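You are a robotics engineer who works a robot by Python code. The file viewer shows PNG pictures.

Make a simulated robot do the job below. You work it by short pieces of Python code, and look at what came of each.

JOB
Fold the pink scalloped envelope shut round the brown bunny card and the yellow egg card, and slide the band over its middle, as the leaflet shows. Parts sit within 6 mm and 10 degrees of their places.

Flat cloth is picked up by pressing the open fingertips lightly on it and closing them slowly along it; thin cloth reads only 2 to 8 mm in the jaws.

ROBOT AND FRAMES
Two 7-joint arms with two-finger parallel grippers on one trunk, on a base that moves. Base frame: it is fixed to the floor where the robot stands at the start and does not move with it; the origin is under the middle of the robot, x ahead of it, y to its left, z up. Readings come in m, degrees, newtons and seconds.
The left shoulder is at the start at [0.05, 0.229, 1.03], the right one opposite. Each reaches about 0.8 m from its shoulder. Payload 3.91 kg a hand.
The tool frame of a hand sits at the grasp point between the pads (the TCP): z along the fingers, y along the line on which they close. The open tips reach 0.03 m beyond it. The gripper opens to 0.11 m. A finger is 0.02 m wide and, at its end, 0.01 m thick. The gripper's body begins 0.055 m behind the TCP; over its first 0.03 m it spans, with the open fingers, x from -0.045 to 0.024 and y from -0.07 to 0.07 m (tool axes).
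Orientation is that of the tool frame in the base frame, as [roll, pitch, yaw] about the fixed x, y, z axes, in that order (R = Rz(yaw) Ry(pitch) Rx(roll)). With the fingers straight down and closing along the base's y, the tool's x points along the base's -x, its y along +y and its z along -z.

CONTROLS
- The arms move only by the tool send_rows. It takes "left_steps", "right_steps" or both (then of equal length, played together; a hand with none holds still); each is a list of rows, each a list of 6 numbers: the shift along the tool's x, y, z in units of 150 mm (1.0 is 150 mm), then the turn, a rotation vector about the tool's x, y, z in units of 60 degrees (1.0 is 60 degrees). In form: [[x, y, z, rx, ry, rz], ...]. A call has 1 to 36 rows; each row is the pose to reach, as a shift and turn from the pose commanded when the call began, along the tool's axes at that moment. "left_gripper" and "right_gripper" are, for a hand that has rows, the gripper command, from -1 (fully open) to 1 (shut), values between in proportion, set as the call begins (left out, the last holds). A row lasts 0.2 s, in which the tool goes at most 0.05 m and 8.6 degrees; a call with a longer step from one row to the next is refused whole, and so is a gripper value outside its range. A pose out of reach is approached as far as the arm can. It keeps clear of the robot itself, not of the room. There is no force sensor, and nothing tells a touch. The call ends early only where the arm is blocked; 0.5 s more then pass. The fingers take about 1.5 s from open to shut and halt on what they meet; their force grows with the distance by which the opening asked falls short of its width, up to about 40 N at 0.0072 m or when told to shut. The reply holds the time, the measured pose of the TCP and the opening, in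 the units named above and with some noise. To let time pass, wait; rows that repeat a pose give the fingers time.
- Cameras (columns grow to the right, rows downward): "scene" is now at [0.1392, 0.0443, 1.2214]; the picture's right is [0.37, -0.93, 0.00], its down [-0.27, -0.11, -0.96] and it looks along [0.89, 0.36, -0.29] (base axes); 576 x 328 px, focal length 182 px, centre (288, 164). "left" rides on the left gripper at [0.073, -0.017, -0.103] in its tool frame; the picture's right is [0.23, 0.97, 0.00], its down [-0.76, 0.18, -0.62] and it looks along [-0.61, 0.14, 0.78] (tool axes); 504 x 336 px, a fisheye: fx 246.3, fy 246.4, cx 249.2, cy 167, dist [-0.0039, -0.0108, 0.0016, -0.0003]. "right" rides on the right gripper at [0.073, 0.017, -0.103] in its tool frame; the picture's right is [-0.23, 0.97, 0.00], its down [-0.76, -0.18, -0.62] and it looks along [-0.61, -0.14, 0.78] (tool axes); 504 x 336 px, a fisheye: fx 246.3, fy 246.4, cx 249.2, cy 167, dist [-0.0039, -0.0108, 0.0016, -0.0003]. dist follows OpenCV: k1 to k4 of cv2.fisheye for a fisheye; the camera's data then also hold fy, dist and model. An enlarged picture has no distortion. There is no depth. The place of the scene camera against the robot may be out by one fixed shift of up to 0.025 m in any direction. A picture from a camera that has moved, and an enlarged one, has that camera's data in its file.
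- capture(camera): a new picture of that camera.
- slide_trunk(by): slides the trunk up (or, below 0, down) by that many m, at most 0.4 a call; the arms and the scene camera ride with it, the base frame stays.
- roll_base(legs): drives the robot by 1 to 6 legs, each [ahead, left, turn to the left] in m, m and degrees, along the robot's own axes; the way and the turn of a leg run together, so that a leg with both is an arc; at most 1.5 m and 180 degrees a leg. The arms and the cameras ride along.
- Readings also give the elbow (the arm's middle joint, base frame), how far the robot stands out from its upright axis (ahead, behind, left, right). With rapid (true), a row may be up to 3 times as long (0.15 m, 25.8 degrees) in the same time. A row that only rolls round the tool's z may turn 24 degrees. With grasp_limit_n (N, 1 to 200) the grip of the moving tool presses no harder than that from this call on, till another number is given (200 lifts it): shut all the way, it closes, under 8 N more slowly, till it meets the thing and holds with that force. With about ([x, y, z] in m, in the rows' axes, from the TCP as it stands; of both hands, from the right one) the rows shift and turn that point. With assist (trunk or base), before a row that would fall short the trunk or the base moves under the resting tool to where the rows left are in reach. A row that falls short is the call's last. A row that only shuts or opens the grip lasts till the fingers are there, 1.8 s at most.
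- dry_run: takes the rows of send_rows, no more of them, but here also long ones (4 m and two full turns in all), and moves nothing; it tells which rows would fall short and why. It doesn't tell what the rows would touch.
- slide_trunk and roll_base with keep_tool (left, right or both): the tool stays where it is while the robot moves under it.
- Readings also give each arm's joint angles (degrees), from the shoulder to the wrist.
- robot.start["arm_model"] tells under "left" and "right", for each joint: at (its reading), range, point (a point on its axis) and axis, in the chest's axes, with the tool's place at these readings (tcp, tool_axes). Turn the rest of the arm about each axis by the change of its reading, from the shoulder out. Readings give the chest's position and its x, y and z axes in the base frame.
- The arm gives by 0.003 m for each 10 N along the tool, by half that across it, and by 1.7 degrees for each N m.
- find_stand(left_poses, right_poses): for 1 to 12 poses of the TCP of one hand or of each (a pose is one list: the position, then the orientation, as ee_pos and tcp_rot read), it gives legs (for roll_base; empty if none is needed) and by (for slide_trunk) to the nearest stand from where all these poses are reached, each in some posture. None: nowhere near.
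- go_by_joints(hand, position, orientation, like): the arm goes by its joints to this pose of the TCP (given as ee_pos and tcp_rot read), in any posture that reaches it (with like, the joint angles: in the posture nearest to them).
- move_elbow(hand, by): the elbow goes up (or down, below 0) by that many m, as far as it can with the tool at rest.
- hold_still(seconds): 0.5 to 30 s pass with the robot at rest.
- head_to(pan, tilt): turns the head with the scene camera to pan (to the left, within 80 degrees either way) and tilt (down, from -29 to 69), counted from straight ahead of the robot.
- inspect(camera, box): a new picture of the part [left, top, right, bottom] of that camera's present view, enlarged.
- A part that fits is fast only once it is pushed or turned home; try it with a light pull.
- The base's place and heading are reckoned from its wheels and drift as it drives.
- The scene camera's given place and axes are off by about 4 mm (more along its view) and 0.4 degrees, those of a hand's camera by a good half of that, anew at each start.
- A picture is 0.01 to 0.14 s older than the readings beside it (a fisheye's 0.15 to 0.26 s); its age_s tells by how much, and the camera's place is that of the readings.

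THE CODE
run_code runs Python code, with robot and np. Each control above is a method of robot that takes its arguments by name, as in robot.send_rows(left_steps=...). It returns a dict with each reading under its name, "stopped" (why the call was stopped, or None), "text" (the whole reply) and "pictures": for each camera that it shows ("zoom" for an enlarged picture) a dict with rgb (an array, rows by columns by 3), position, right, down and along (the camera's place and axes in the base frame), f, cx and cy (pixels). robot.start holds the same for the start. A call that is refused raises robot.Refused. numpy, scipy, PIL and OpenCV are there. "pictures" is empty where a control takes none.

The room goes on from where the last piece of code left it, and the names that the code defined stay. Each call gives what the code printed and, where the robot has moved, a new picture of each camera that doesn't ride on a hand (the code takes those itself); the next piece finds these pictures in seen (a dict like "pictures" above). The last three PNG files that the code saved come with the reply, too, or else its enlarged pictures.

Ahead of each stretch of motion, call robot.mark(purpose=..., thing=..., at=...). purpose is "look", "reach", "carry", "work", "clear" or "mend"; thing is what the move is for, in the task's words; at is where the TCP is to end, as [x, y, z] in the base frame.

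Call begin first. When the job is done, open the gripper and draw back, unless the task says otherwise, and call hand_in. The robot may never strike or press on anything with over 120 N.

Request:
begin()

```text
The code runs in /workdir/runs/start0.
t: 0.0
left_ee_pos: [0.2966, 0.2927, 1.1229]
left_tcp_rot: [-180.0, -0.1, -179.9]
left_grip_width: 0.1099
left_joint angles: [-3.6, 125.3, 42.1, 110.5, -42.2, 105.5, -137.6]
left_elbow: [0.0797, 0.4752, 1.22]
right_ee_pos: [0.4116, 0.0608, 1.1344]
right_tcp_rot: [-180.0, 0.0, 180.0]
right_grip_width: 0.1101
right_joint angles: [120.1, -3.7, -74.5, 59.8, -68.5, 115.2, -107.5]
right_elbow: [0.3139, -0.1896, 1.1904]
trunk travel left (down, up): [-0.25, 0.253]
robot x, y, heading: [0.0006, -0.0011, -0.1]
stands out: [0.457, 0.295, 0.549, 0.295]
chest position: [0.0004, 0.0005, 1.0305]
chest axes: [[1.0, 0.0, 0.0], [0.0, 1.0, 0.0], [0.0, 0.0, 1.0]]
head pan, tilt: [22.0, 16.9]
at 0 s; pictures: scene
```

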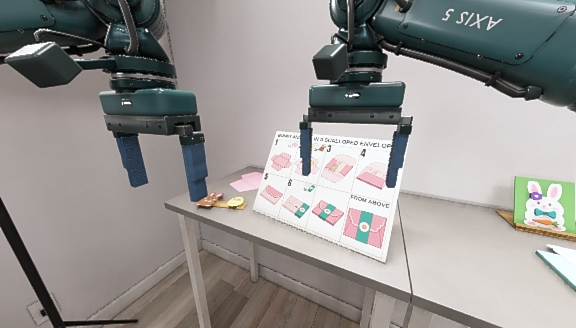

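```python
from PIL import Image
def save(p,name): Image.fromarray(p['rgb']).save(name)
r=robot.inspect(camera='scene',box=[245,115,415,270]); save(r['pictures']['zoom'],'z.png'); print(r['pictures']['zoom']['rgb'].shape)
for c in ['left','right']:
    r=robot.capture(camera=c); save(r['pictures'][c],c+'.png')
print(r['text'])
print({k:v for k,v in r['pictures']['right'].items() if k!='rgb'})
print(robot.start.keys()); print(robot.start['arm_model'])
```

```text
(328, 576, 3)
taken
{'position': array([0.3389, 0.0768, 1.2382]), 'right': array([ 2.256e-01,  9.742e-01, -5.000e-04]), 'down': array([ 0.7619, -0.1761,  0.6233]), 'along': array([ 0.6072, -0.141 , -0.782 ]), 'f': 246.3, 'cx': 249.2, 'cy': 167.0, 'fy': 246.4, 'dist': array([-0.0039, -0.0108,  0.0016, -0.0003]), 'model': 'fisheye', 'age_s': 0.251}
dict_keys(['stopped', 'text', 't', 'left_ee_pos', 'left_tcp_rot', 'left_grip_width', 'left_joint angles', 'left_elbow', 'right_ee_pos', 'right_tcp_rot', 'right_grip_width', 'right_joint angles', 'right_elbow', 'trunk travel left (down, up)', 'robot x, y, heading', 'stands out', 'chest position', 'chest axes', 'head pan, tilt', 'pictures', 'arm_model'])
{'left': {'at': [-3.6, 125.26, 42.12, 110.46, -42.15, 105.47, -137.64], 'range': [[-66.0, 170.0], [-23.0, 147.0], [-147.0, 147.0], [2.0, 144.0], [-164.0, 164.0], [-115.0, 115.0], [-172.0, 172.0]], 'point': [[0.05, 0.1646, 0.0], [0.05, 0.229, 0.0], [0.0534, 0.3049, 0.0536], [0.0767, 0.4744, 0.1886], [0.1513, 0.4248, 0.2285], [0.2968, 0.2925, 0.283], [0.2968, 0.2925, 0.228]], 'axis': [[0.0, -1.0, 0.0], [0.998, 0.0, -0.0628], [-0.0362, -0.8166, -0.5761], [0.6313, 0.4282, -0.6466], [-0.7131, 0.6482, -0.2671], [0.6725, 0.7401, 0.0002], [-0.0003, 0.0001, 1.0]], 'slides': [False, False, False, False, False, False, False], 'tcp':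 [0.2968, 0.2925, 0.093], 'tool_axes': [[-1.0, -0.0016, -0.0003], [-0.0016, 1.0, -0.0001], [0.0003, -0.0001, -1.0]]}, 'right': {'at': [120.14, -3.68, -74.48, 59.81, -68.45, 115.16, -107.45], 'range': [[-66.0, 170.0], [-23.0, 147.0], [-147.0, 147.0], [2.0, 144.0], [-164.0, 164.0], [-115.0, 115.0], [-172.0, 172.0]], 'point': [[0.05, -0.1646, 0.0], [0.05, -0.229, 0.0], [0.1303, -0.223, 0.0466], [0.3138, -0.1899, 0.1594], [0.3567, -0.1156, 0.2068], [0.4121, 0.0606, 0.2936], [0.4121, 0.0606, 0.2386]], 'axis': [[0.0, -1.0, 0.0], [0.5022, 0.0, -0.8648], [0.863, 0.0641, 0.5011], [-0.469, -0.2671, 0.8419], [0.2716, 0.8634, 0.4252], [-0.9539, 0.3001, 0.0], [0.0, 0.0, -1.0]], 'slides': [False, False, False, False, False, False, False], 'tcp': [0.4121, 0.0606, 0.1036], 'tool_axes': [[-1.0, 0.0002, 0.0], [0.0002, 1.0, 0.0], [0.0, 0.0, -1.0]]}}
at 0 s; pictures: z.png, left.png, right.png
```

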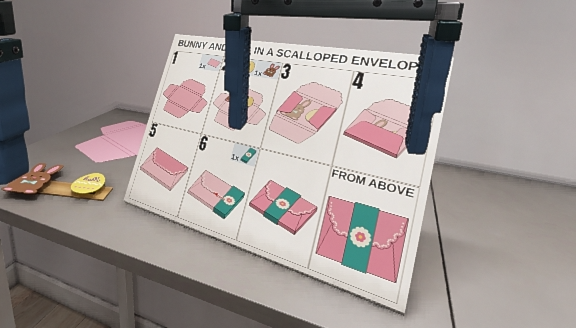

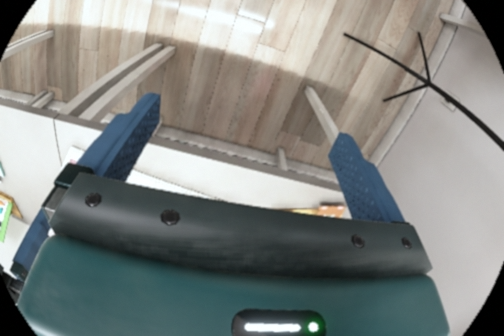

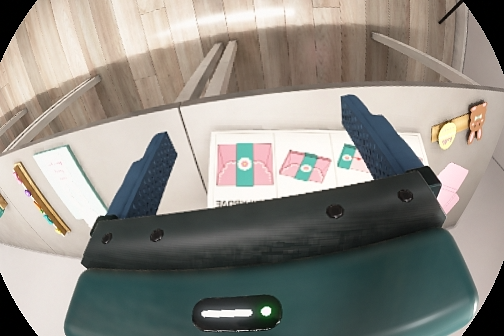

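```python
def zoom(cam,box,name):
    r=robot.inspect(camera=cam,box=box); p=r['pictures']['zoom']
    im=Image.fromarray(p['rgb']); im=im.resize((im.width*2,im.height*2),Image.LANCZOS); im.save(name); return p
p=zoom('scene',[255,128,345,185],'a.png')
p=zoom('scene',[320,135,410,192],'b.png')
p=zoom('scene',[180,160,280,220],'c.png')
```

```text
at 0 s; pictures: a.png, b.png, c.png
```

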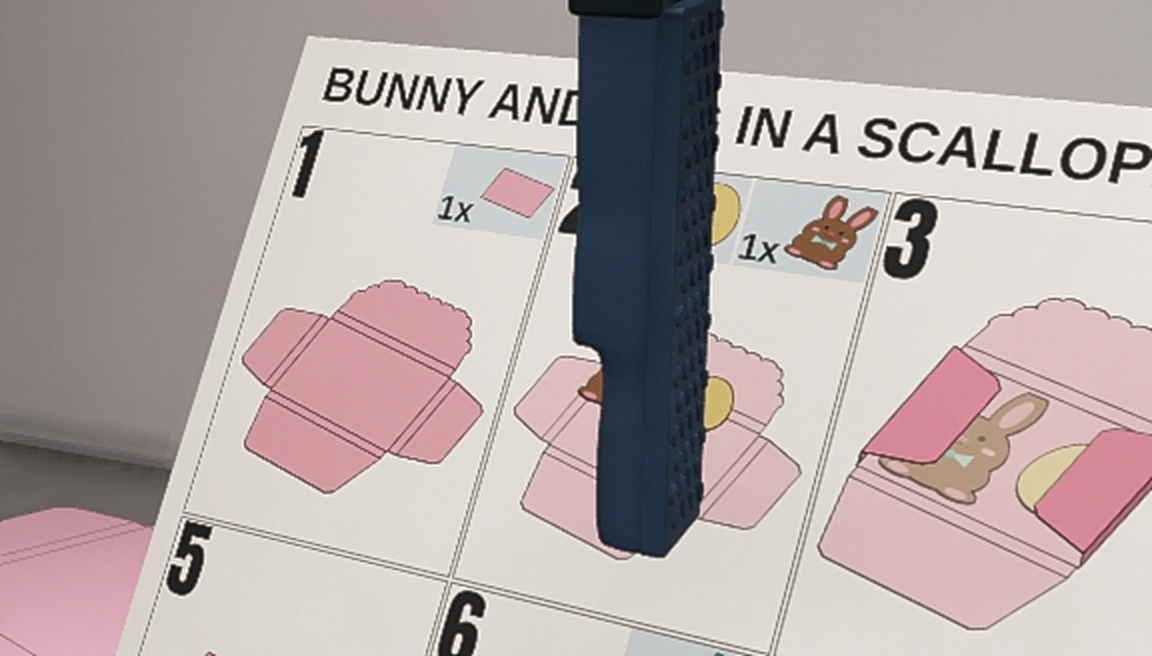

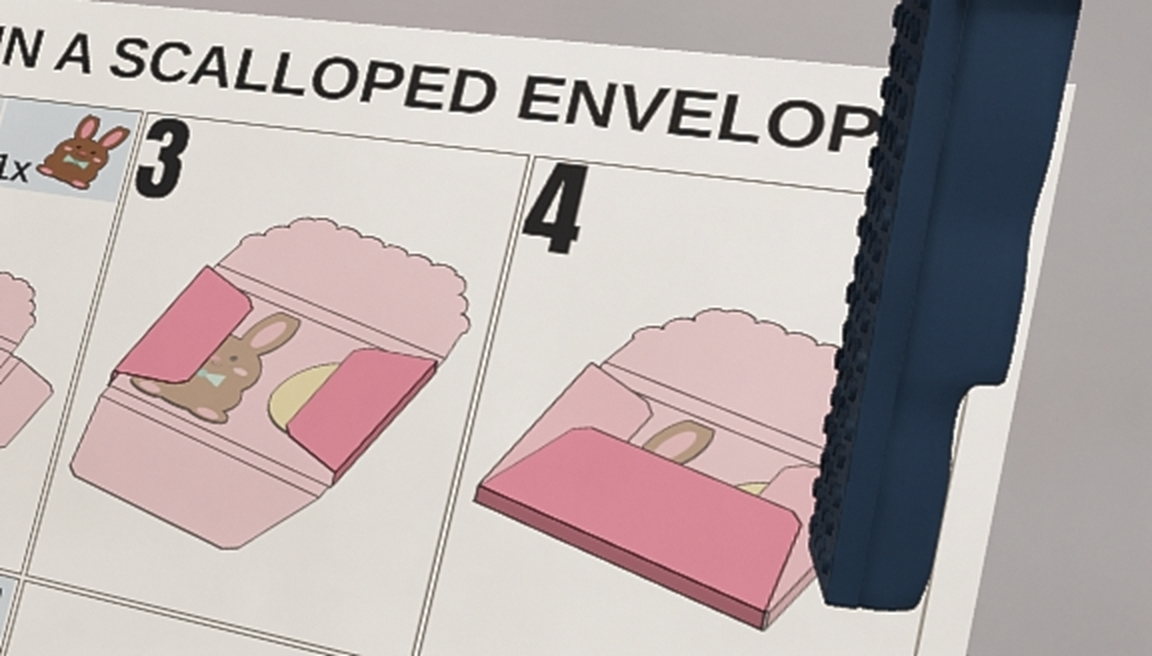

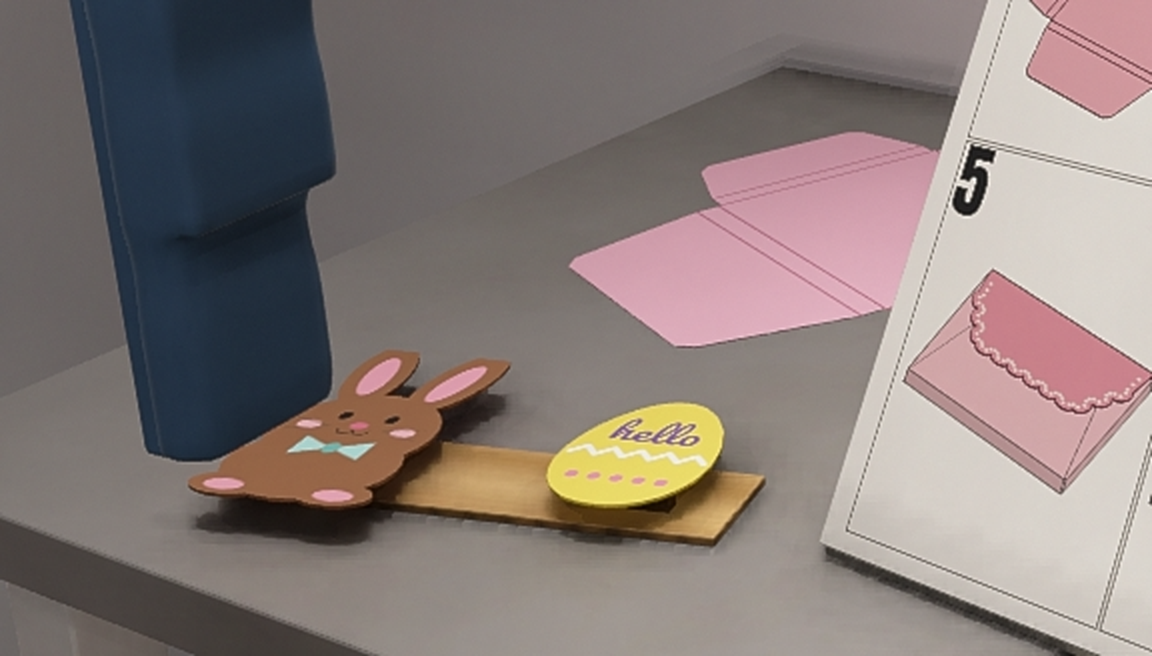

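```python
p=zoom('scene',[250,172,345,232],'a.png')
p=zoom('scene',[305,190,400,255],'b.png')
p=zoom('scene',[440,160,576,300],'c.png')
```

```text
at 0 s; pictures: a.png, b.png, c.png
```

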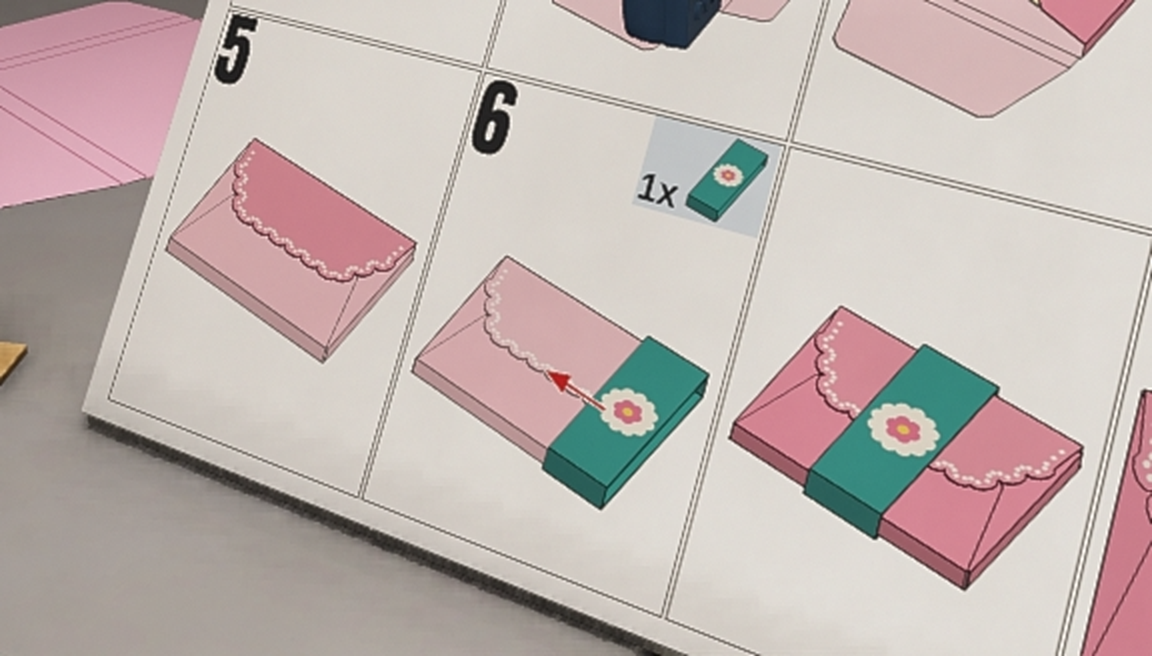

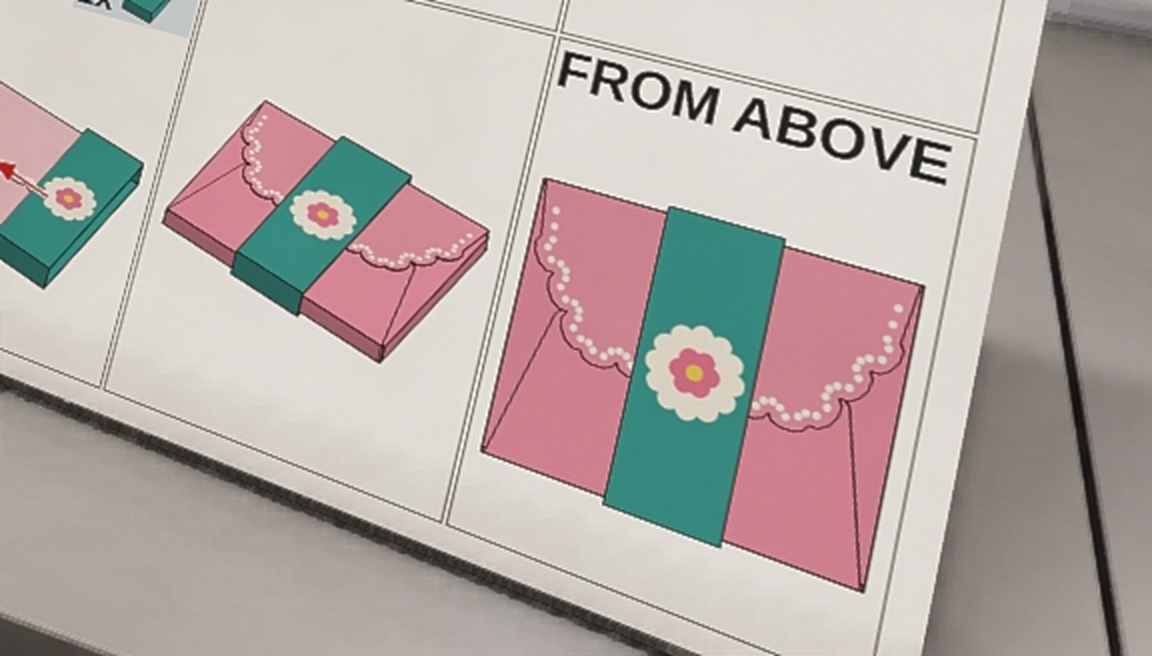

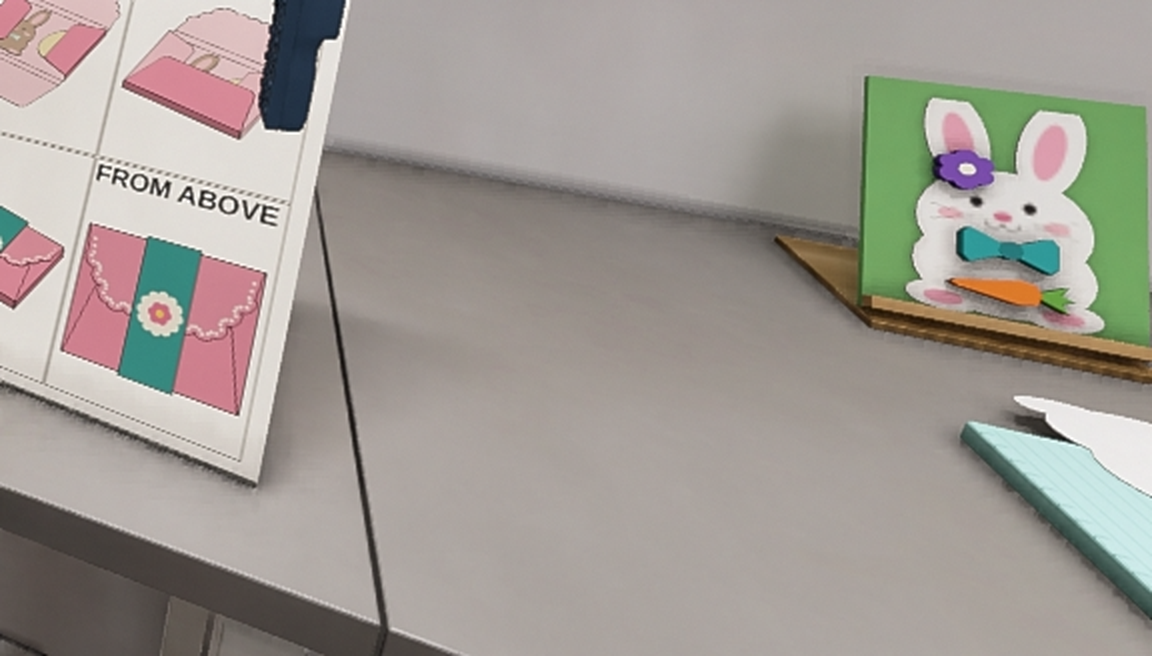

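```python
import cv2
from scipy.spatial.transform import Rotation as Ro
np.set_printoptions(precision=4,suppress=True,linewidth=150)
def ray(p,u,v):
    f=p['f']; fy=p.get('fy',f)
    x=(u-p['cx'])/f; y=(v-p['cy'])/fy
    if p.get('model')=='fisheye':
        td=np.hypot(x,y); k=p['dist']; t=td
        for i in range(20):
            t=td/(1+k[0]*t**2+k[1]*t**4+k[2]*t**6+k[3]*t**8)
        if td>1e-9:
            d=np.array([x/td*np.sin(t),y/td*np.sin(t),np.cos(t)])
        else: d=np.array([0,0,1.])
    else: d=np.array([x,y,1.])
    w=d[0]*np.array(p['right'])+d[1]*np.array(p['down'])+d[2]*np.array(p['along'])
    return np.array(p['position']),w/np.linalg.norm(w)
def proj(p,X):
    X=np.asarray(X,float)-p['position']; c=np.stack([X@p['right'],X@p['down'],X@p['along']],-1)
    f=p['f']; fy=p.get('fy',f)
    if p.get('model')=='fisheye':
        r=np.hypot(c[...,0],c[...,1]); t=np.arctan2(r,c[...,2]); k=p['dist']
        td=t*(1+k[0]*t**2+k[1]*t**4+k[2]*t**6+k[3]*t**8); s=td/np.maximum(r,1e-9)
        return np.stack([p['cx']+f*c[...,0]*s,p['cy']+fy*c[...,1]*s],-1)
    return np.stack([p['cx']+f*c[...,0]/c[...,2],p['cy']+fy*c[...,1]/c[...,2]],-1)
def onz(p,u,v,z):
    o,d=ray(p,u,v); return o+d*(z-o[2])/d[2]
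def tri(obs):
    A=np.zeros((3,3));b=np.zeros(3)
    rs=[ray(*o) for o in obs]
    for o,d in rs:
        M=np.eye(3)-np.outer(d,d);A+=M;b+=M@o
    X=np.linalg.solve(A,b)
    return X,[float(np.linalg.norm(np.cross(X-o,d))) for o,d in rs]
S=robot.capture(camera='scene')['pictures']['scene']
Rr=robot.capture(camera='right')['pictures']['right']
Ll=robot.capture(camera='left')['pictures']['left']
print({k:v for k,v in S.items() if k!='rgb'})
print('leaf BR',tri([(S,385,263),(Rr,211,131)]))
print('egg',tri([(S,236,202),(Rr,447,134)]))
print('seam',tri([(S,412,303),(Rr,179,104)]))
pz=zoom('right',[400,70,504,230],'a.png')
pz2=zoom('left',[250,170,380,250],'b.png')
```

```text
{'position': array([0.1392, 0.0443, 1.2214]), 'right': array([ 0.3738, -0.9275,  0.    ]), 'down': array([-0.2697, -0.1087, -0.9568]), 'along': array([ 0.8874,  0.3577, -0.2907]), 'f': 181.9, 'cx': 288.0, 'cy': 164.0, 'age_s': 0.128}
leaf BR (array([ 0.5227, -0.0332,  0.8892]), [0.0027540948190412453, 0.0027540948190412206])
egg (array([0.6081, 0.4291, 0.9019]), [0.0040362903032465, 0.004036290303246417])
seam (array([ 0.4747, -0.0819,  0.854 ]), [0.002325551310825641, 0.0023255513108257457])
at 0 s; pictures: a.png, b.png
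```

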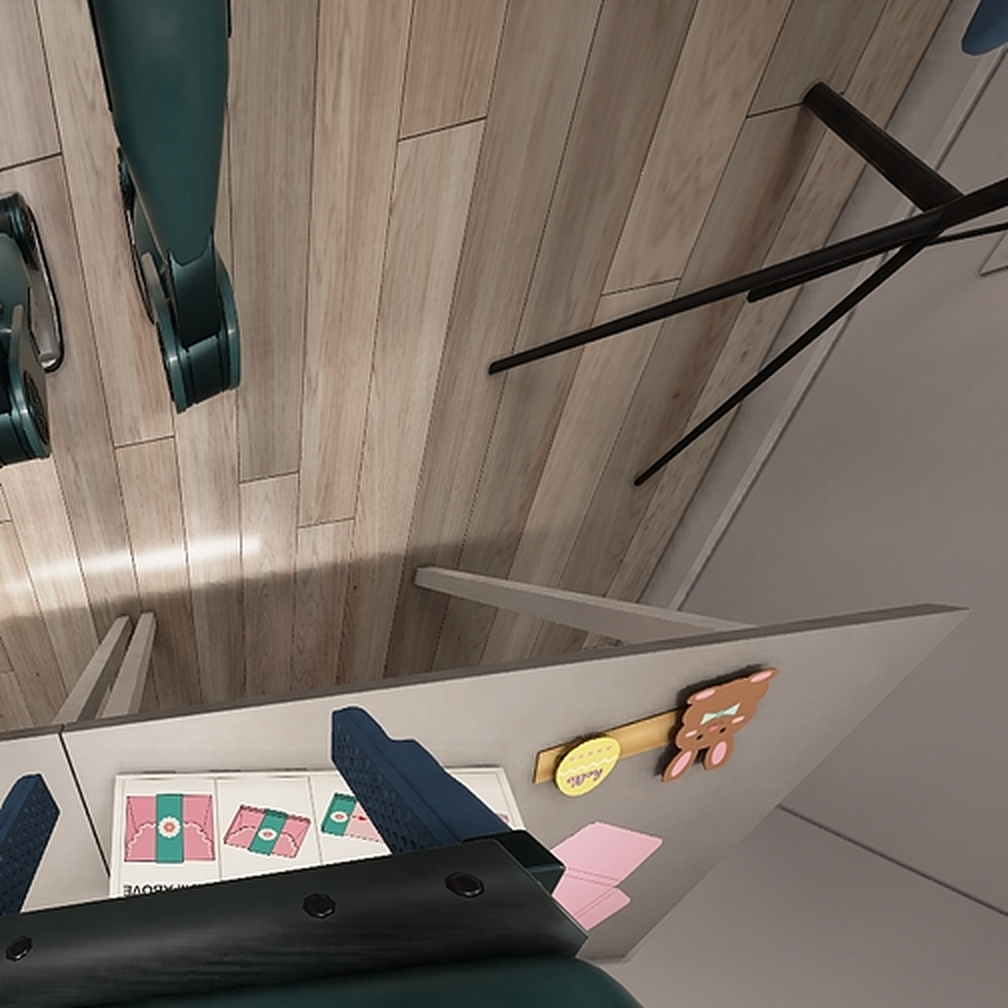

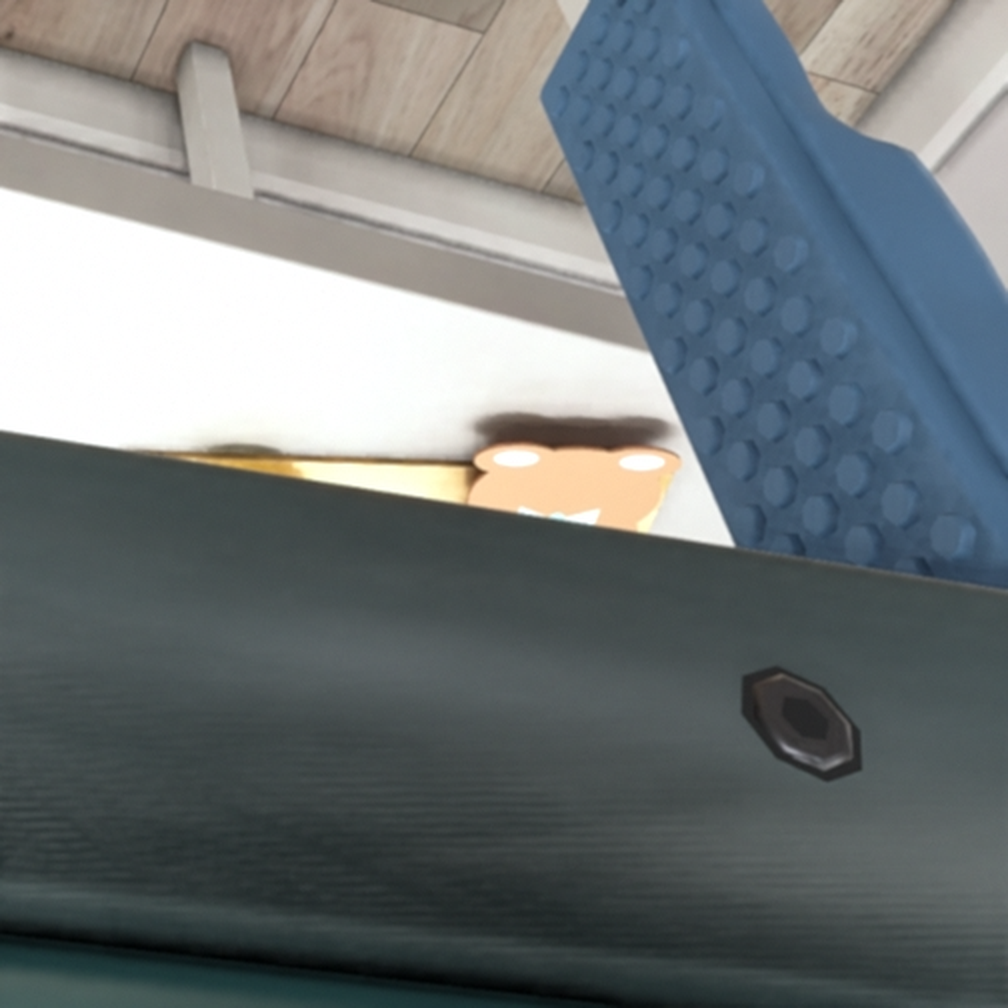

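```python
print({k:v for k,v in pz.items() if k!='rgb'},pz['rgb'].shape)
zt=0.885
for n,uv in dict(cornerFL=(165,204),cornerBL=(253,166),seamF=(412,303),seamB=(398,192),env1=(230,184),env2=(239,192),env3=(254,172),leafBL=(252,210),leafBR=(385,263),bunny=(208,200),egg=(236,202)).items():
    print(n,onz(S,*uv,zt))
for n,uv in dict(cornerFL=(968,606),cornerBL=(628,960),env1=(661,840),env2=(595,823),seam=(62,730),leafBL=(504,769),leafBR=(116,774),egg=(588,767)).items():
    print(n,onz(pz,uv[0]/2,uv[1]/2,zt))
for n,uv in dict(f1=(492,370),f2=(638,483),f3=(812,90),leg=(420,575),wall=(700,570),wall2=(940,30),leg2=(148,615)).items():
    print(n,onz(pz,uv[0]/2,uv[1]/2,0))
print(tri([(S,165,204),(pz,484,303)]),tri([(S,253,166),(pz,314,480)]),tri([(S,230,184),(pz,330.5,420)]),tri([(S,252,210),(pz,252,384.5)]),tri([(S,385,263),(pz,58,387)]))
print(onz(S,137,321,0),onz(S,65,324,0))
print(tri([(Ll,344,34),(pz,246,185)]),tri([(Ll,383,101),(pz,319,241.5)]),tri([(Ll,428,82),(pz,480,107)]))
```

```text
{'position': array([0.3389, 0.0768, 1.2382]), 'right': array([ 0.2256,  0.9742, -0.0005]), 'down': array([ 0.7619, -0.1761,  0.6233]), 'along': array([ 0.6072, -0.141 , -0.782 ]), 'f': 194.0, 'cx': 87.9, 'cy': 415.7, 'age_s': 0.251} (504, 504, 3)
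cornerFL [0.5254 0.6894 0.885 ]
cornerBL [1.0466 0.6417 0.885 ]
seamF [ 0.4474 -0.0734  0.885 ]
seamB [ 0.9625 -0.1246  0.885 ]
env1 [0.7668 0.5894 0.885 ]
env2 [0.7116 0.4981 0.885 ]
env3 [0.9536 0.5763 0.885 ]
leafBL [0.6098 0.3688 0.885 ]
leafBR [ 0.5289 -0.037   0.885 ]
bunny [0.6084 0.5657 0.885 ]
egg [0.6358 0.4558 0.885 ]
cornerFL [0.5317 0.6784 0.885 ]
cornerBL [1.0273 0.6508 0.885 ]
env1 [0.7552 0.5699 0.885 ]
env2 [0.7091 0.4829 0.885 ]
seam [ 0.4667 -0.0655  0.885 ]
leafBL [0.6092 0.3615 0.885 ]
leafBR [ 0.5247 -0.0303  0.885 ]
egg [0.6261 0.4448 0.885 ]
f1 [0.2455 0.7776 0.    ]
f2 [0.5158 1.1631 0.    ]
f3 [0.0386 1.2015 0.    ]
leg [0.5937 0.687  0.    ]
wall [0.7494 1.4089 0.    ]
wall2 [0.0266 1.3575 0.    ]
leg2 [ 0.521  -0.0466  0.    ]
(array([0.5416, 0.7134, 0.8685]), [0.0036019217428079116, 0.0036019217428079073]) (array([0.9365, 0.5721, 0.9287]), [0.004037599283300906, 0.004037599283300589]) (array([0.754 , 0.5735, 0.8888]), [0.005380236778826305, 0.005380236778826361]) (array([0.6115, 0.367 , 0.8828]), [0.002980861719852383, 0.002980861719852363]) (array([ 0.5241, -0.0329,  0.8878]), [0.003321587965994562, 0.0033215879659945482])
[0.5159 1.1752 0.    ] [0.3462 1.5535 0.    ]
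(array([0.2435, 0.7546, 0.0351]), [0.005467251195399779, 0.00546725119539976]) (array([0.5074, 1.1294, 0.0343]), [0.004199513180013301, 0.00419951318001327]) (array([0.2651, 0.9971, 0.4559]), [0.010221571603689868, 0.010221571603689973])
at 0 s; pictures: none, as the robot has not moved
```

```python
robot.mark(purpose='look',thing='the room left of the table',at=[0.2966,0.2927,1.1229])
r=robot.head_to(pan=55,tilt=12); print(r['text'])
```

```text
t: 1.4
left_ee_pos: [0.2966, 0.2927, 1.1229]
left_tcp_rot: [-180.0, -0.1, -179.9]
left_grip_width: 0.1099
left_joint angles: [-3.6, 125.3, 42.1, 110.5, -42.1, 105.5, -137.6]
left_elbow: [0.0797, 0.4752, 1.22]
right_ee_pos: [0.4116, 0.0607, 1.1344]
right_tcp_rot: [-180.0, 0.0, 180.0]
right_grip_width: 0.1101
right_joint angles: [120.1, -3.7, -74.5, 59.8, -68.5, 115.2, -107.5]
right_elbow: [0.3139, -0.1896, 1.1904]
trunk travel left (down, up): [-0.25, 0.253]
robot x, y, heading: [0.0006, -0.0011, -0.1]
stands out: [0.457, 0.295, 0.549, 0.295]
chest position: [0.0004, 0.0005, 1.0305]
chest axes: [[1.0, 0.0, 0.0], [0.0, 1.0, 0.0], [0.0, 0.0, 1.0]]
head pan, tilt: [55.0, 12.0]
at 1 s; pictures: scene
```

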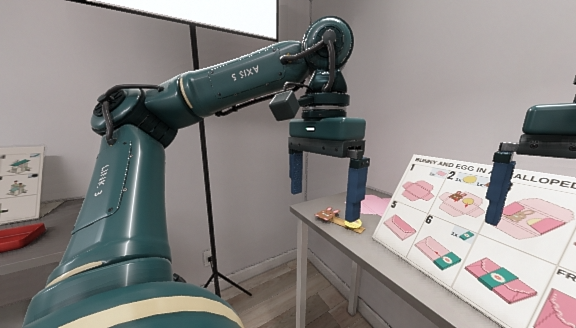

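```python
S2=seen['scene']
print({k:v for k,v in S2.items() if k!='rgb'})
p=zoom('scene',[425,160,505,220],'a.png')
p=zoom('scene',[490,175,576,250],'b.png')
for uv in [(193,25),(203,130),(212,250),(214,274),(277,40),(100,8)]:
    o,d=ray(S2,*uv); print(uv, o+d*(1.02-o[1])/d[1])
print(onz(S2,251,294,0.03),onz(S2,0,260,0.885),onz(S2,70,240,0.885),onz(S2,80,200,0.885))
print(tri([(S,275,131),(S2,414,154)]))
```

```text
{'position': array([0.0974, 0.0974, 1.2315]), 'right': array([ 0.8195, -0.573 ,  0.    ]), 'down': array([-0.1196, -0.1711, -0.978 ]), 'along': array([ 0.5604,  0.8015, -0.2087]), 'f': 181.9, 'cx': 288.0, 'cy': 164.0, 'age_s': 0.138}
(193, 25) [0.2651 1.02   1.635 ]
(203, 130) [0.2648 1.02   1.2098]
(212, 250) [0.2526 1.02   0.5866]
(214, 274) [0.2507 1.02   0.4387]
(277, 40) [0.671 1.02  1.675]
(100, 8) [-0.0128  1.02    1.6088]
[0.5054 1.1508 0.03  ] [-0.2851  0.8711  0.885 ] [-0.1674  0.8926  0.885 ] [-0.2475  1.323   0.885 ]
(array([0.6953, 0.3156, 1.1498]), [2.8965310982562887e-05, 2.8965310982621353e-05])
at 1 s; pictures: a.png, b.png
```

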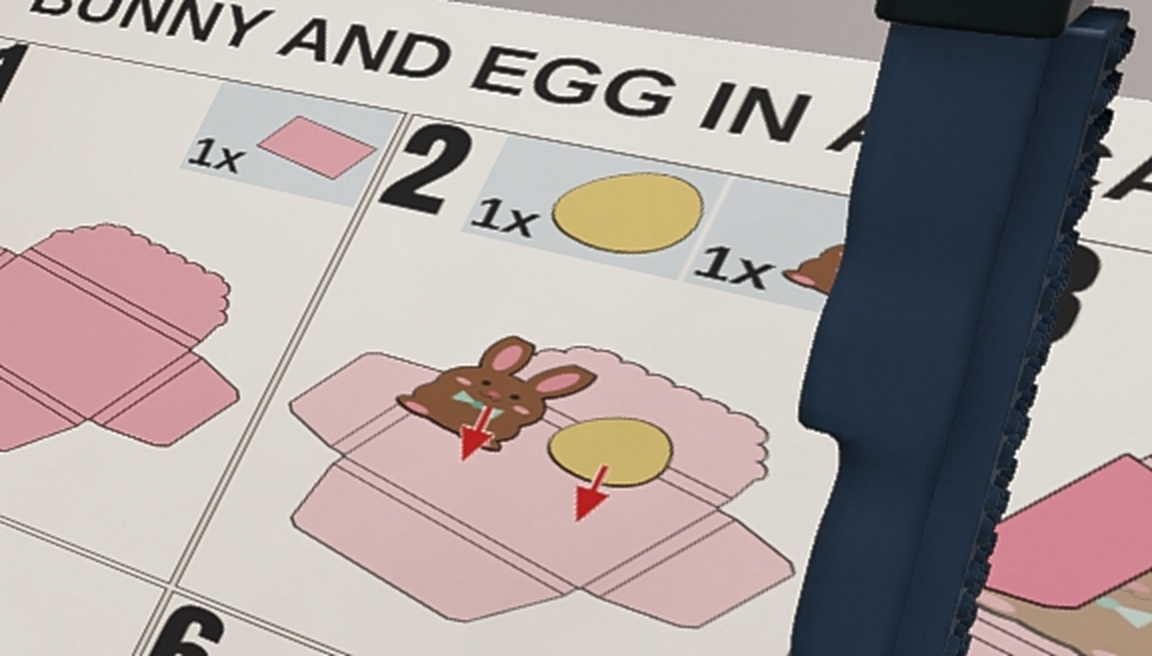

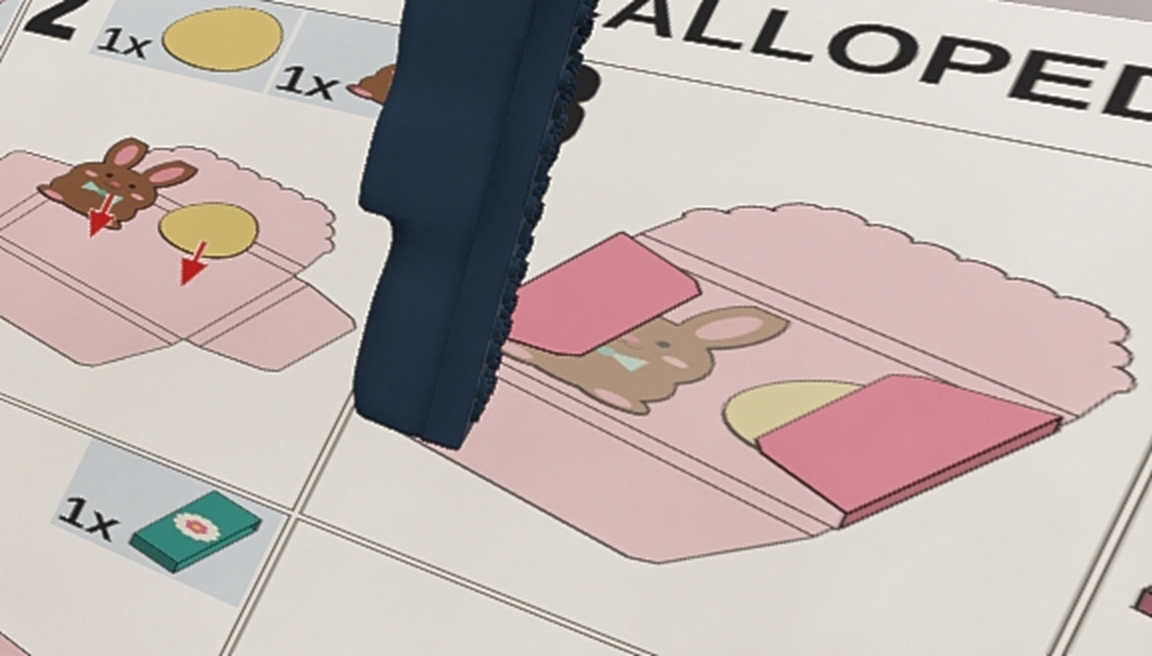

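```python
for uv in [(200,410),(30,460),(240,330),(150,250)]:
    print(uv,[onz(pz,uv[0]/2,uv[1]/2,z) for z in (0.05,0.3,0.6)])
p1=zoom('right',[100,0,400,200],'a.png')
p2=zoom('left',[100,0,400,200],'b.png')
print({k:v for k,v in p1.items() if k!='rgb'})
print({k:v for k,v in p2.items() if k!='rgb'})
```

```text
(200, 410) [array([0.171 , 0.1672, 0.05  ]), array([0.2063, 0.1482, 0.3   ]), array([0.2487, 0.1254, 0.6   ])]
(30, 460) [array([ 0.1606, -0.215 ,  0.05  ]), array([ 0.1981, -0.1536,  0.3   ]), array([ 0.2431, -0.0799,  0.6   ])]
(240, 330) [array([0.0844, 0.2622, 0.05  ]), array([0.1379, 0.2232, 0.3   ]), array([0.2022, 0.1764, 0.6   ])]
(150, 250) [array([-0.0416,  0.117 ,  0.05  ]), array([0.0385, 0.1086, 0.3   ]), array([0.1345, 0.0984, 0.6   ])]
{'position': array([0.339 , 0.0768, 1.2382]), 'right': array([ 0.2257,  0.9742, -0.0004]), 'down': array([ 0.7618, -0.1762,  0.6233]), 'along': array([ 0.6072, -0.141 , -0.782 ]), 'f': 286.7, 'cx': 249.9, 'cy': 370.0, 'age_s': 0.228}
{'position': array([0.2232, 0.2751, 1.2263]), 'right': array([-0.2301,  0.9732,  0.0002]), 'down': array([0.761 , 0.1798, 0.6232]), 'along': array([ 0.6065,  0.1436, -0.782 ]), 'f': 286.7, 'cx': 249.9, 'cy': 370.0, 'age_s': 0.206}
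at 1 s; pictures: a.png, b.png
```

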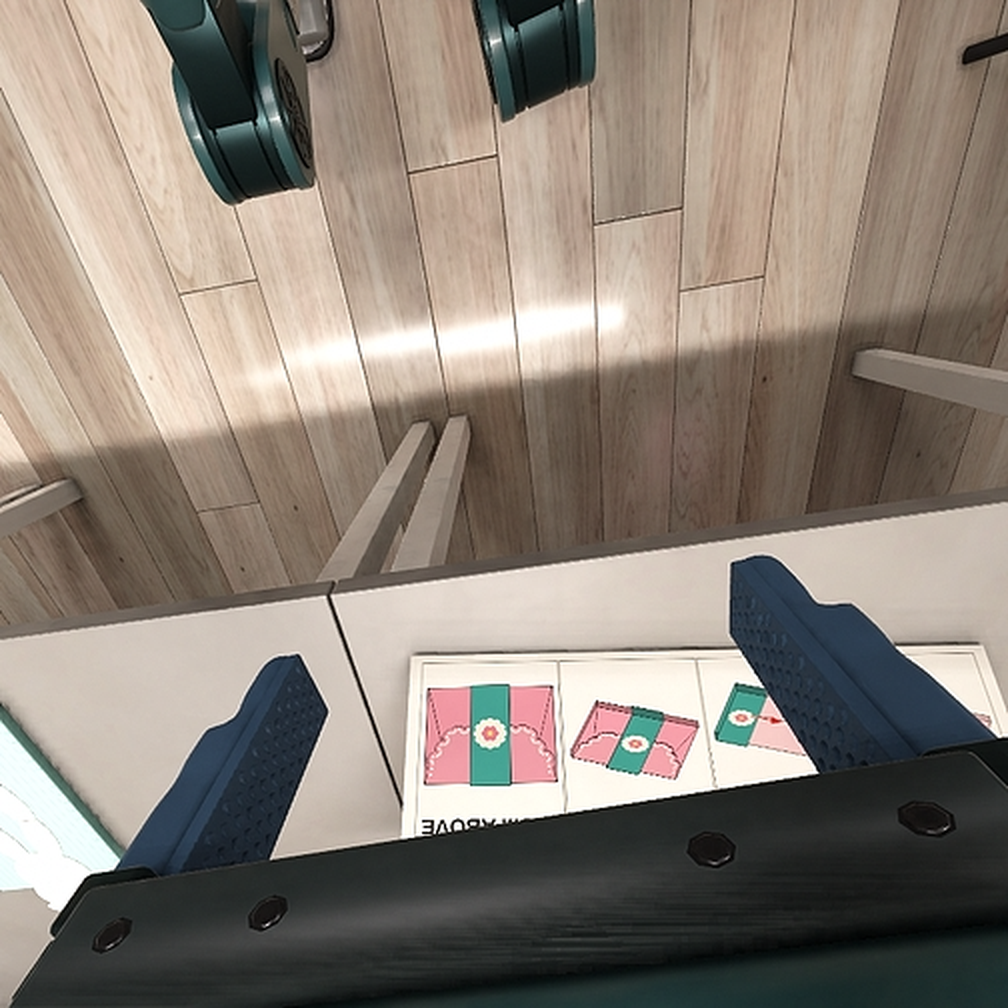

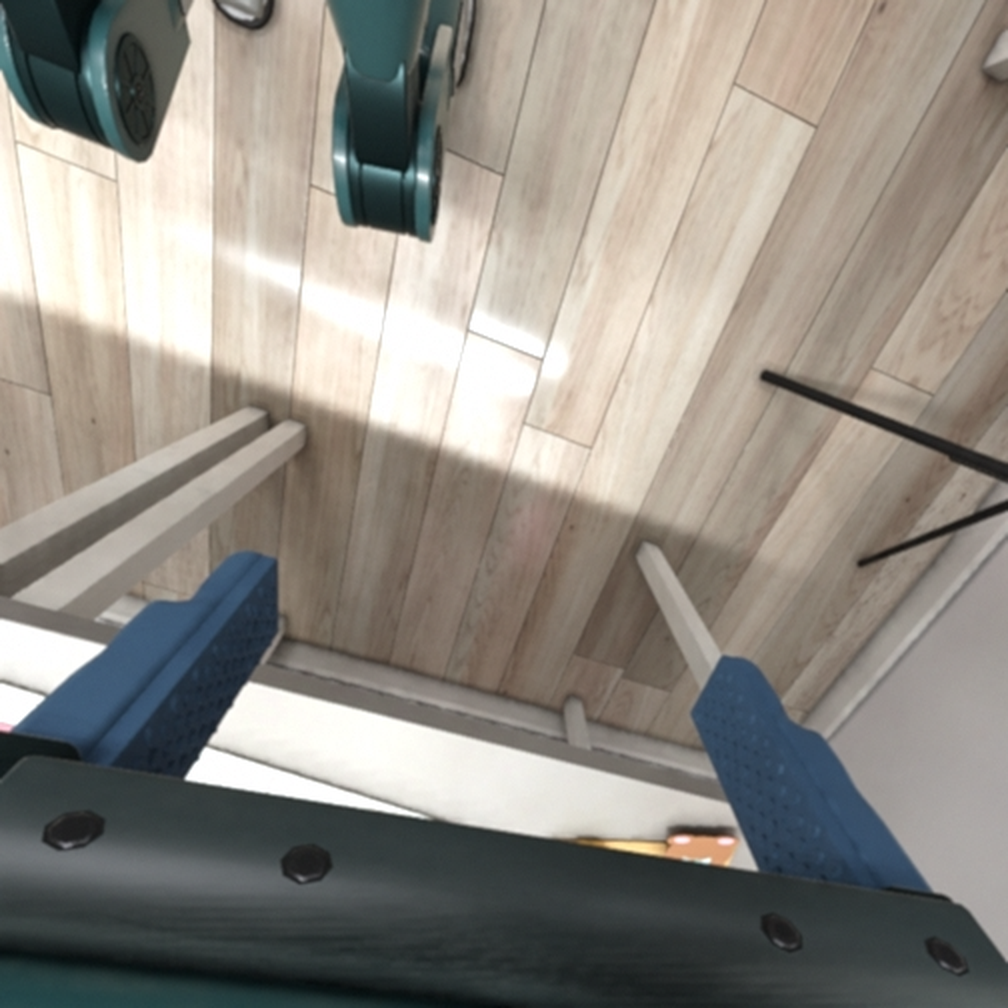

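```python
robot.mark(purpose='reach',thing='pink scalloped envelope',at=[0.49,0.64,1.28])
r=robot.slide_trunk(by=0.16); print(r['stopped'])
r=robot.roll_base(legs=[[0.18,0.37,-5]]); print(r['text'])
r=robot.head_to(pan=12,tilt=42); print(r['text'])
```

```text
None
t: 8.1
left_ee_pos: [0.5158, 0.6328, 1.2838]
left_tcp_rot: [-179.9, 0.0, 175.3]
left_grip_width: 0.1099
left_joint angles: [-3.6, 125.5, 42.3, 110.0, -42.0, 105.7, -137.7]
left_elbow: [0.3137, 0.8315, 1.3776]
right_ee_pos: [0.6109, 0.3938, 1.294]
right_tcp_rot: [180.0, -0.1, 175.2]
right_grip_width: 0.1101
right_joint angles: [120.4, -3.8, -74.5, 59.3, -68.3, 115.3, -107.7]
right_elbow: [0.4911, 0.1531, 1.3481]
trunk travel left (down, up): [-0.408, 0.095]
robot x, y, heading: [0.1984, 0.3707, -4.7]
stands out: [0.457, 0.295, 0.548, 0.295]
chest position: [0.1956, 0.3672, 1.1884]
chest axes: [[0.9965, -0.0835, -0.0001], [0.0835, 0.9965, -0.0002], [0.0001, 0.0002, 1.0]]
head pan, tilt: [55.0, 12.1]
t: 9.6
left_ee_pos: [0.5157, 0.6327, 1.2839]
left_tcp_rot: [-179.9, 0.0, 175.3]
left_grip_width: 0.1099
left_joint angles: [-3.6, 125.5, 42.3, 110.0, -42.0, 105.7, -137.7]
left_elbow: [0.3137, 0.8315, 1.3776]
right_ee_pos: [0.6109, 0.3938, 1.294]
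right_tcp_rot: [180.0, -0.1, 175.2]
right_grip_width: 0.1101
right_joint angles: [120.4, -3.8, -74.5, 59.3, -68.3, 115.3, -107.7]
right_elbow: [0.4911, 0.1531, 1.3481]
trunk travel left (down, up): [-0.408, 0.095]
robot x, y, heading: [0.1985, 0.3709, -4.7]
stands out: [0.457, 0.295, 0.548, 0.295]
chest position: [0.1956, 0.3672, 1.1884]
chest axes: [[0.9965, -0.0836, 0.0], [0.0836, 0.9965, 0.0], [0.0, 0.0, 1.0]]
head pan, tilt: [11.9, 42.0]
at 10 s; pictures: scene
```

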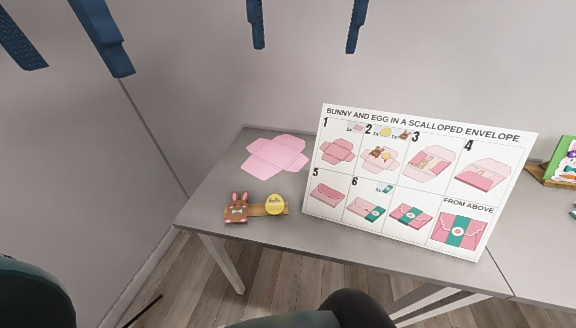

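```python
S3=seen['scene']; print({k:v for k,v in S3.items() if k!='rgb'})
e3=zoom('scene',[230,122,326,186],'a.png')
c3=zoom('scene',[210,180,306,234],'b.png')
R3=robot.capture(camera='right')['pictures']['right']; L3=robot.capture(camera='left')['pictures']['left']
Image.fromarray(np.hstack([L3['rgb'],R3['rgb']])).save('c.png')
```

```text
{'position': array([0.3272, 0.3778, 1.3298]), 'right': array([ 0.1241, -0.9923,  0.    ]), 'down': array([-0.6645, -0.0831, -0.7427]), 'along': array([ 0.7369,  0.0922, -0.6697]), 'f': 181.9, 'cx': 288.0, 'cy': 164.0, 'age_s': 0.138}
at 10 s; pictures: a.png, b.png, c.png
```

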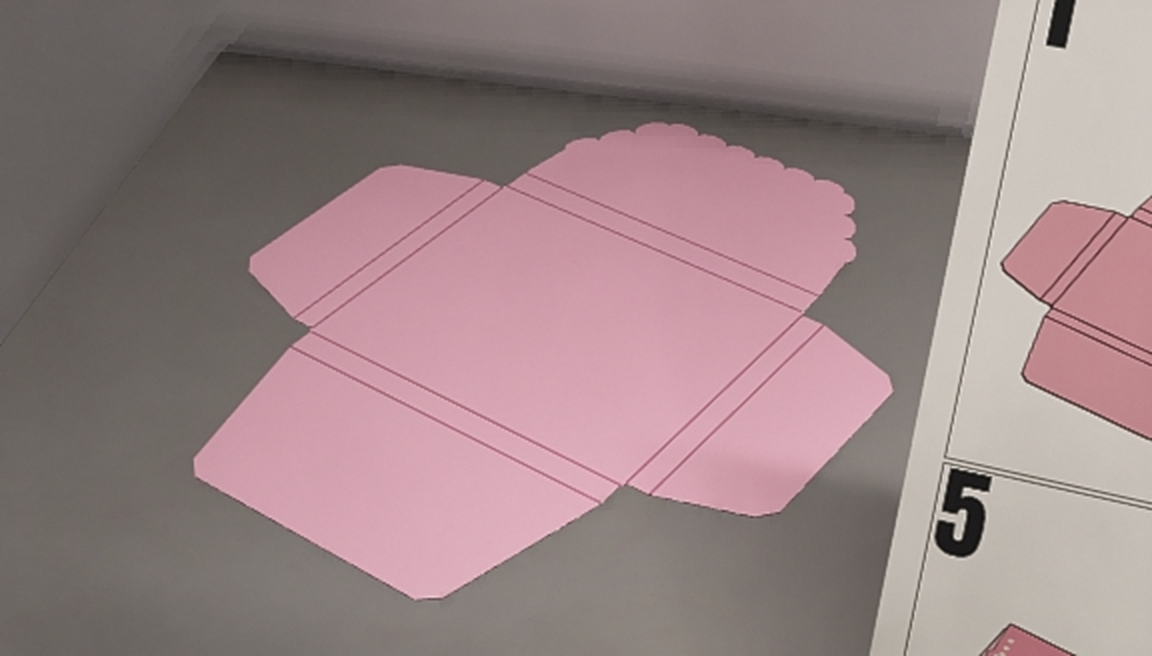

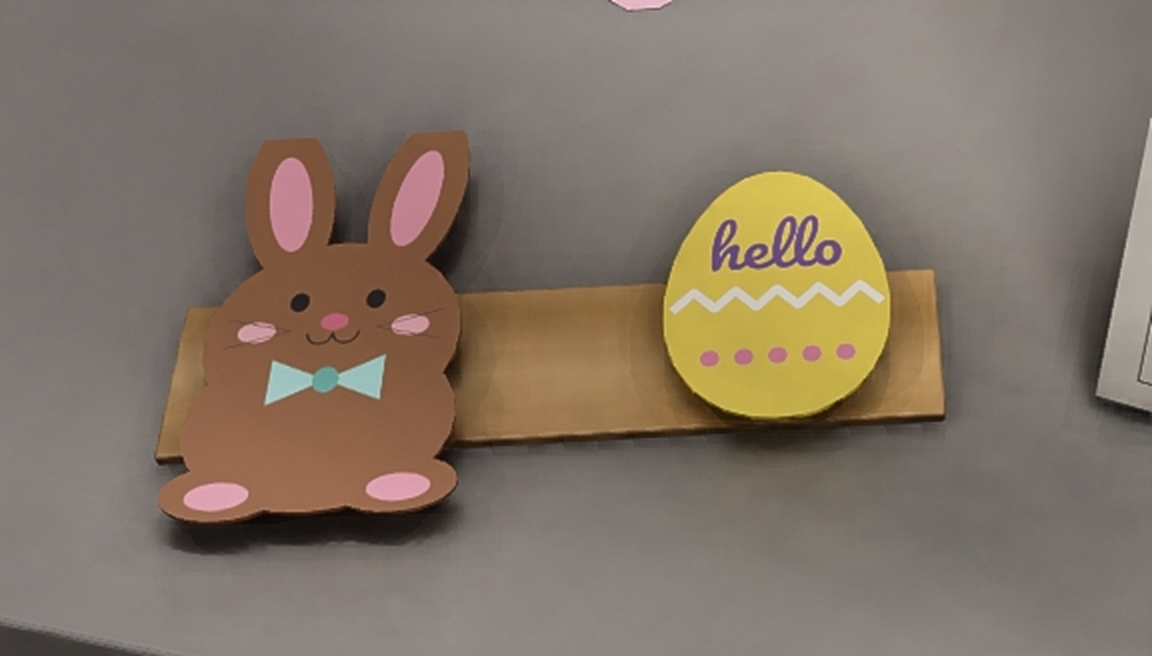

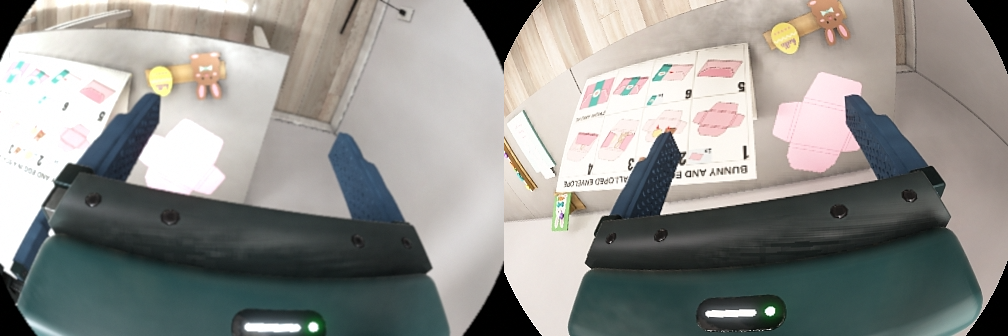

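```python
r3a=zoom('right',[0,60,200,260],'a.png')
r3b=zoom('right',[200,0,400,200],'b.png')
l3a=zoom('left',[20,20,280,220],'c.png')
```

```text
at 10 s; pictures: a.png, b.png, c.png
```

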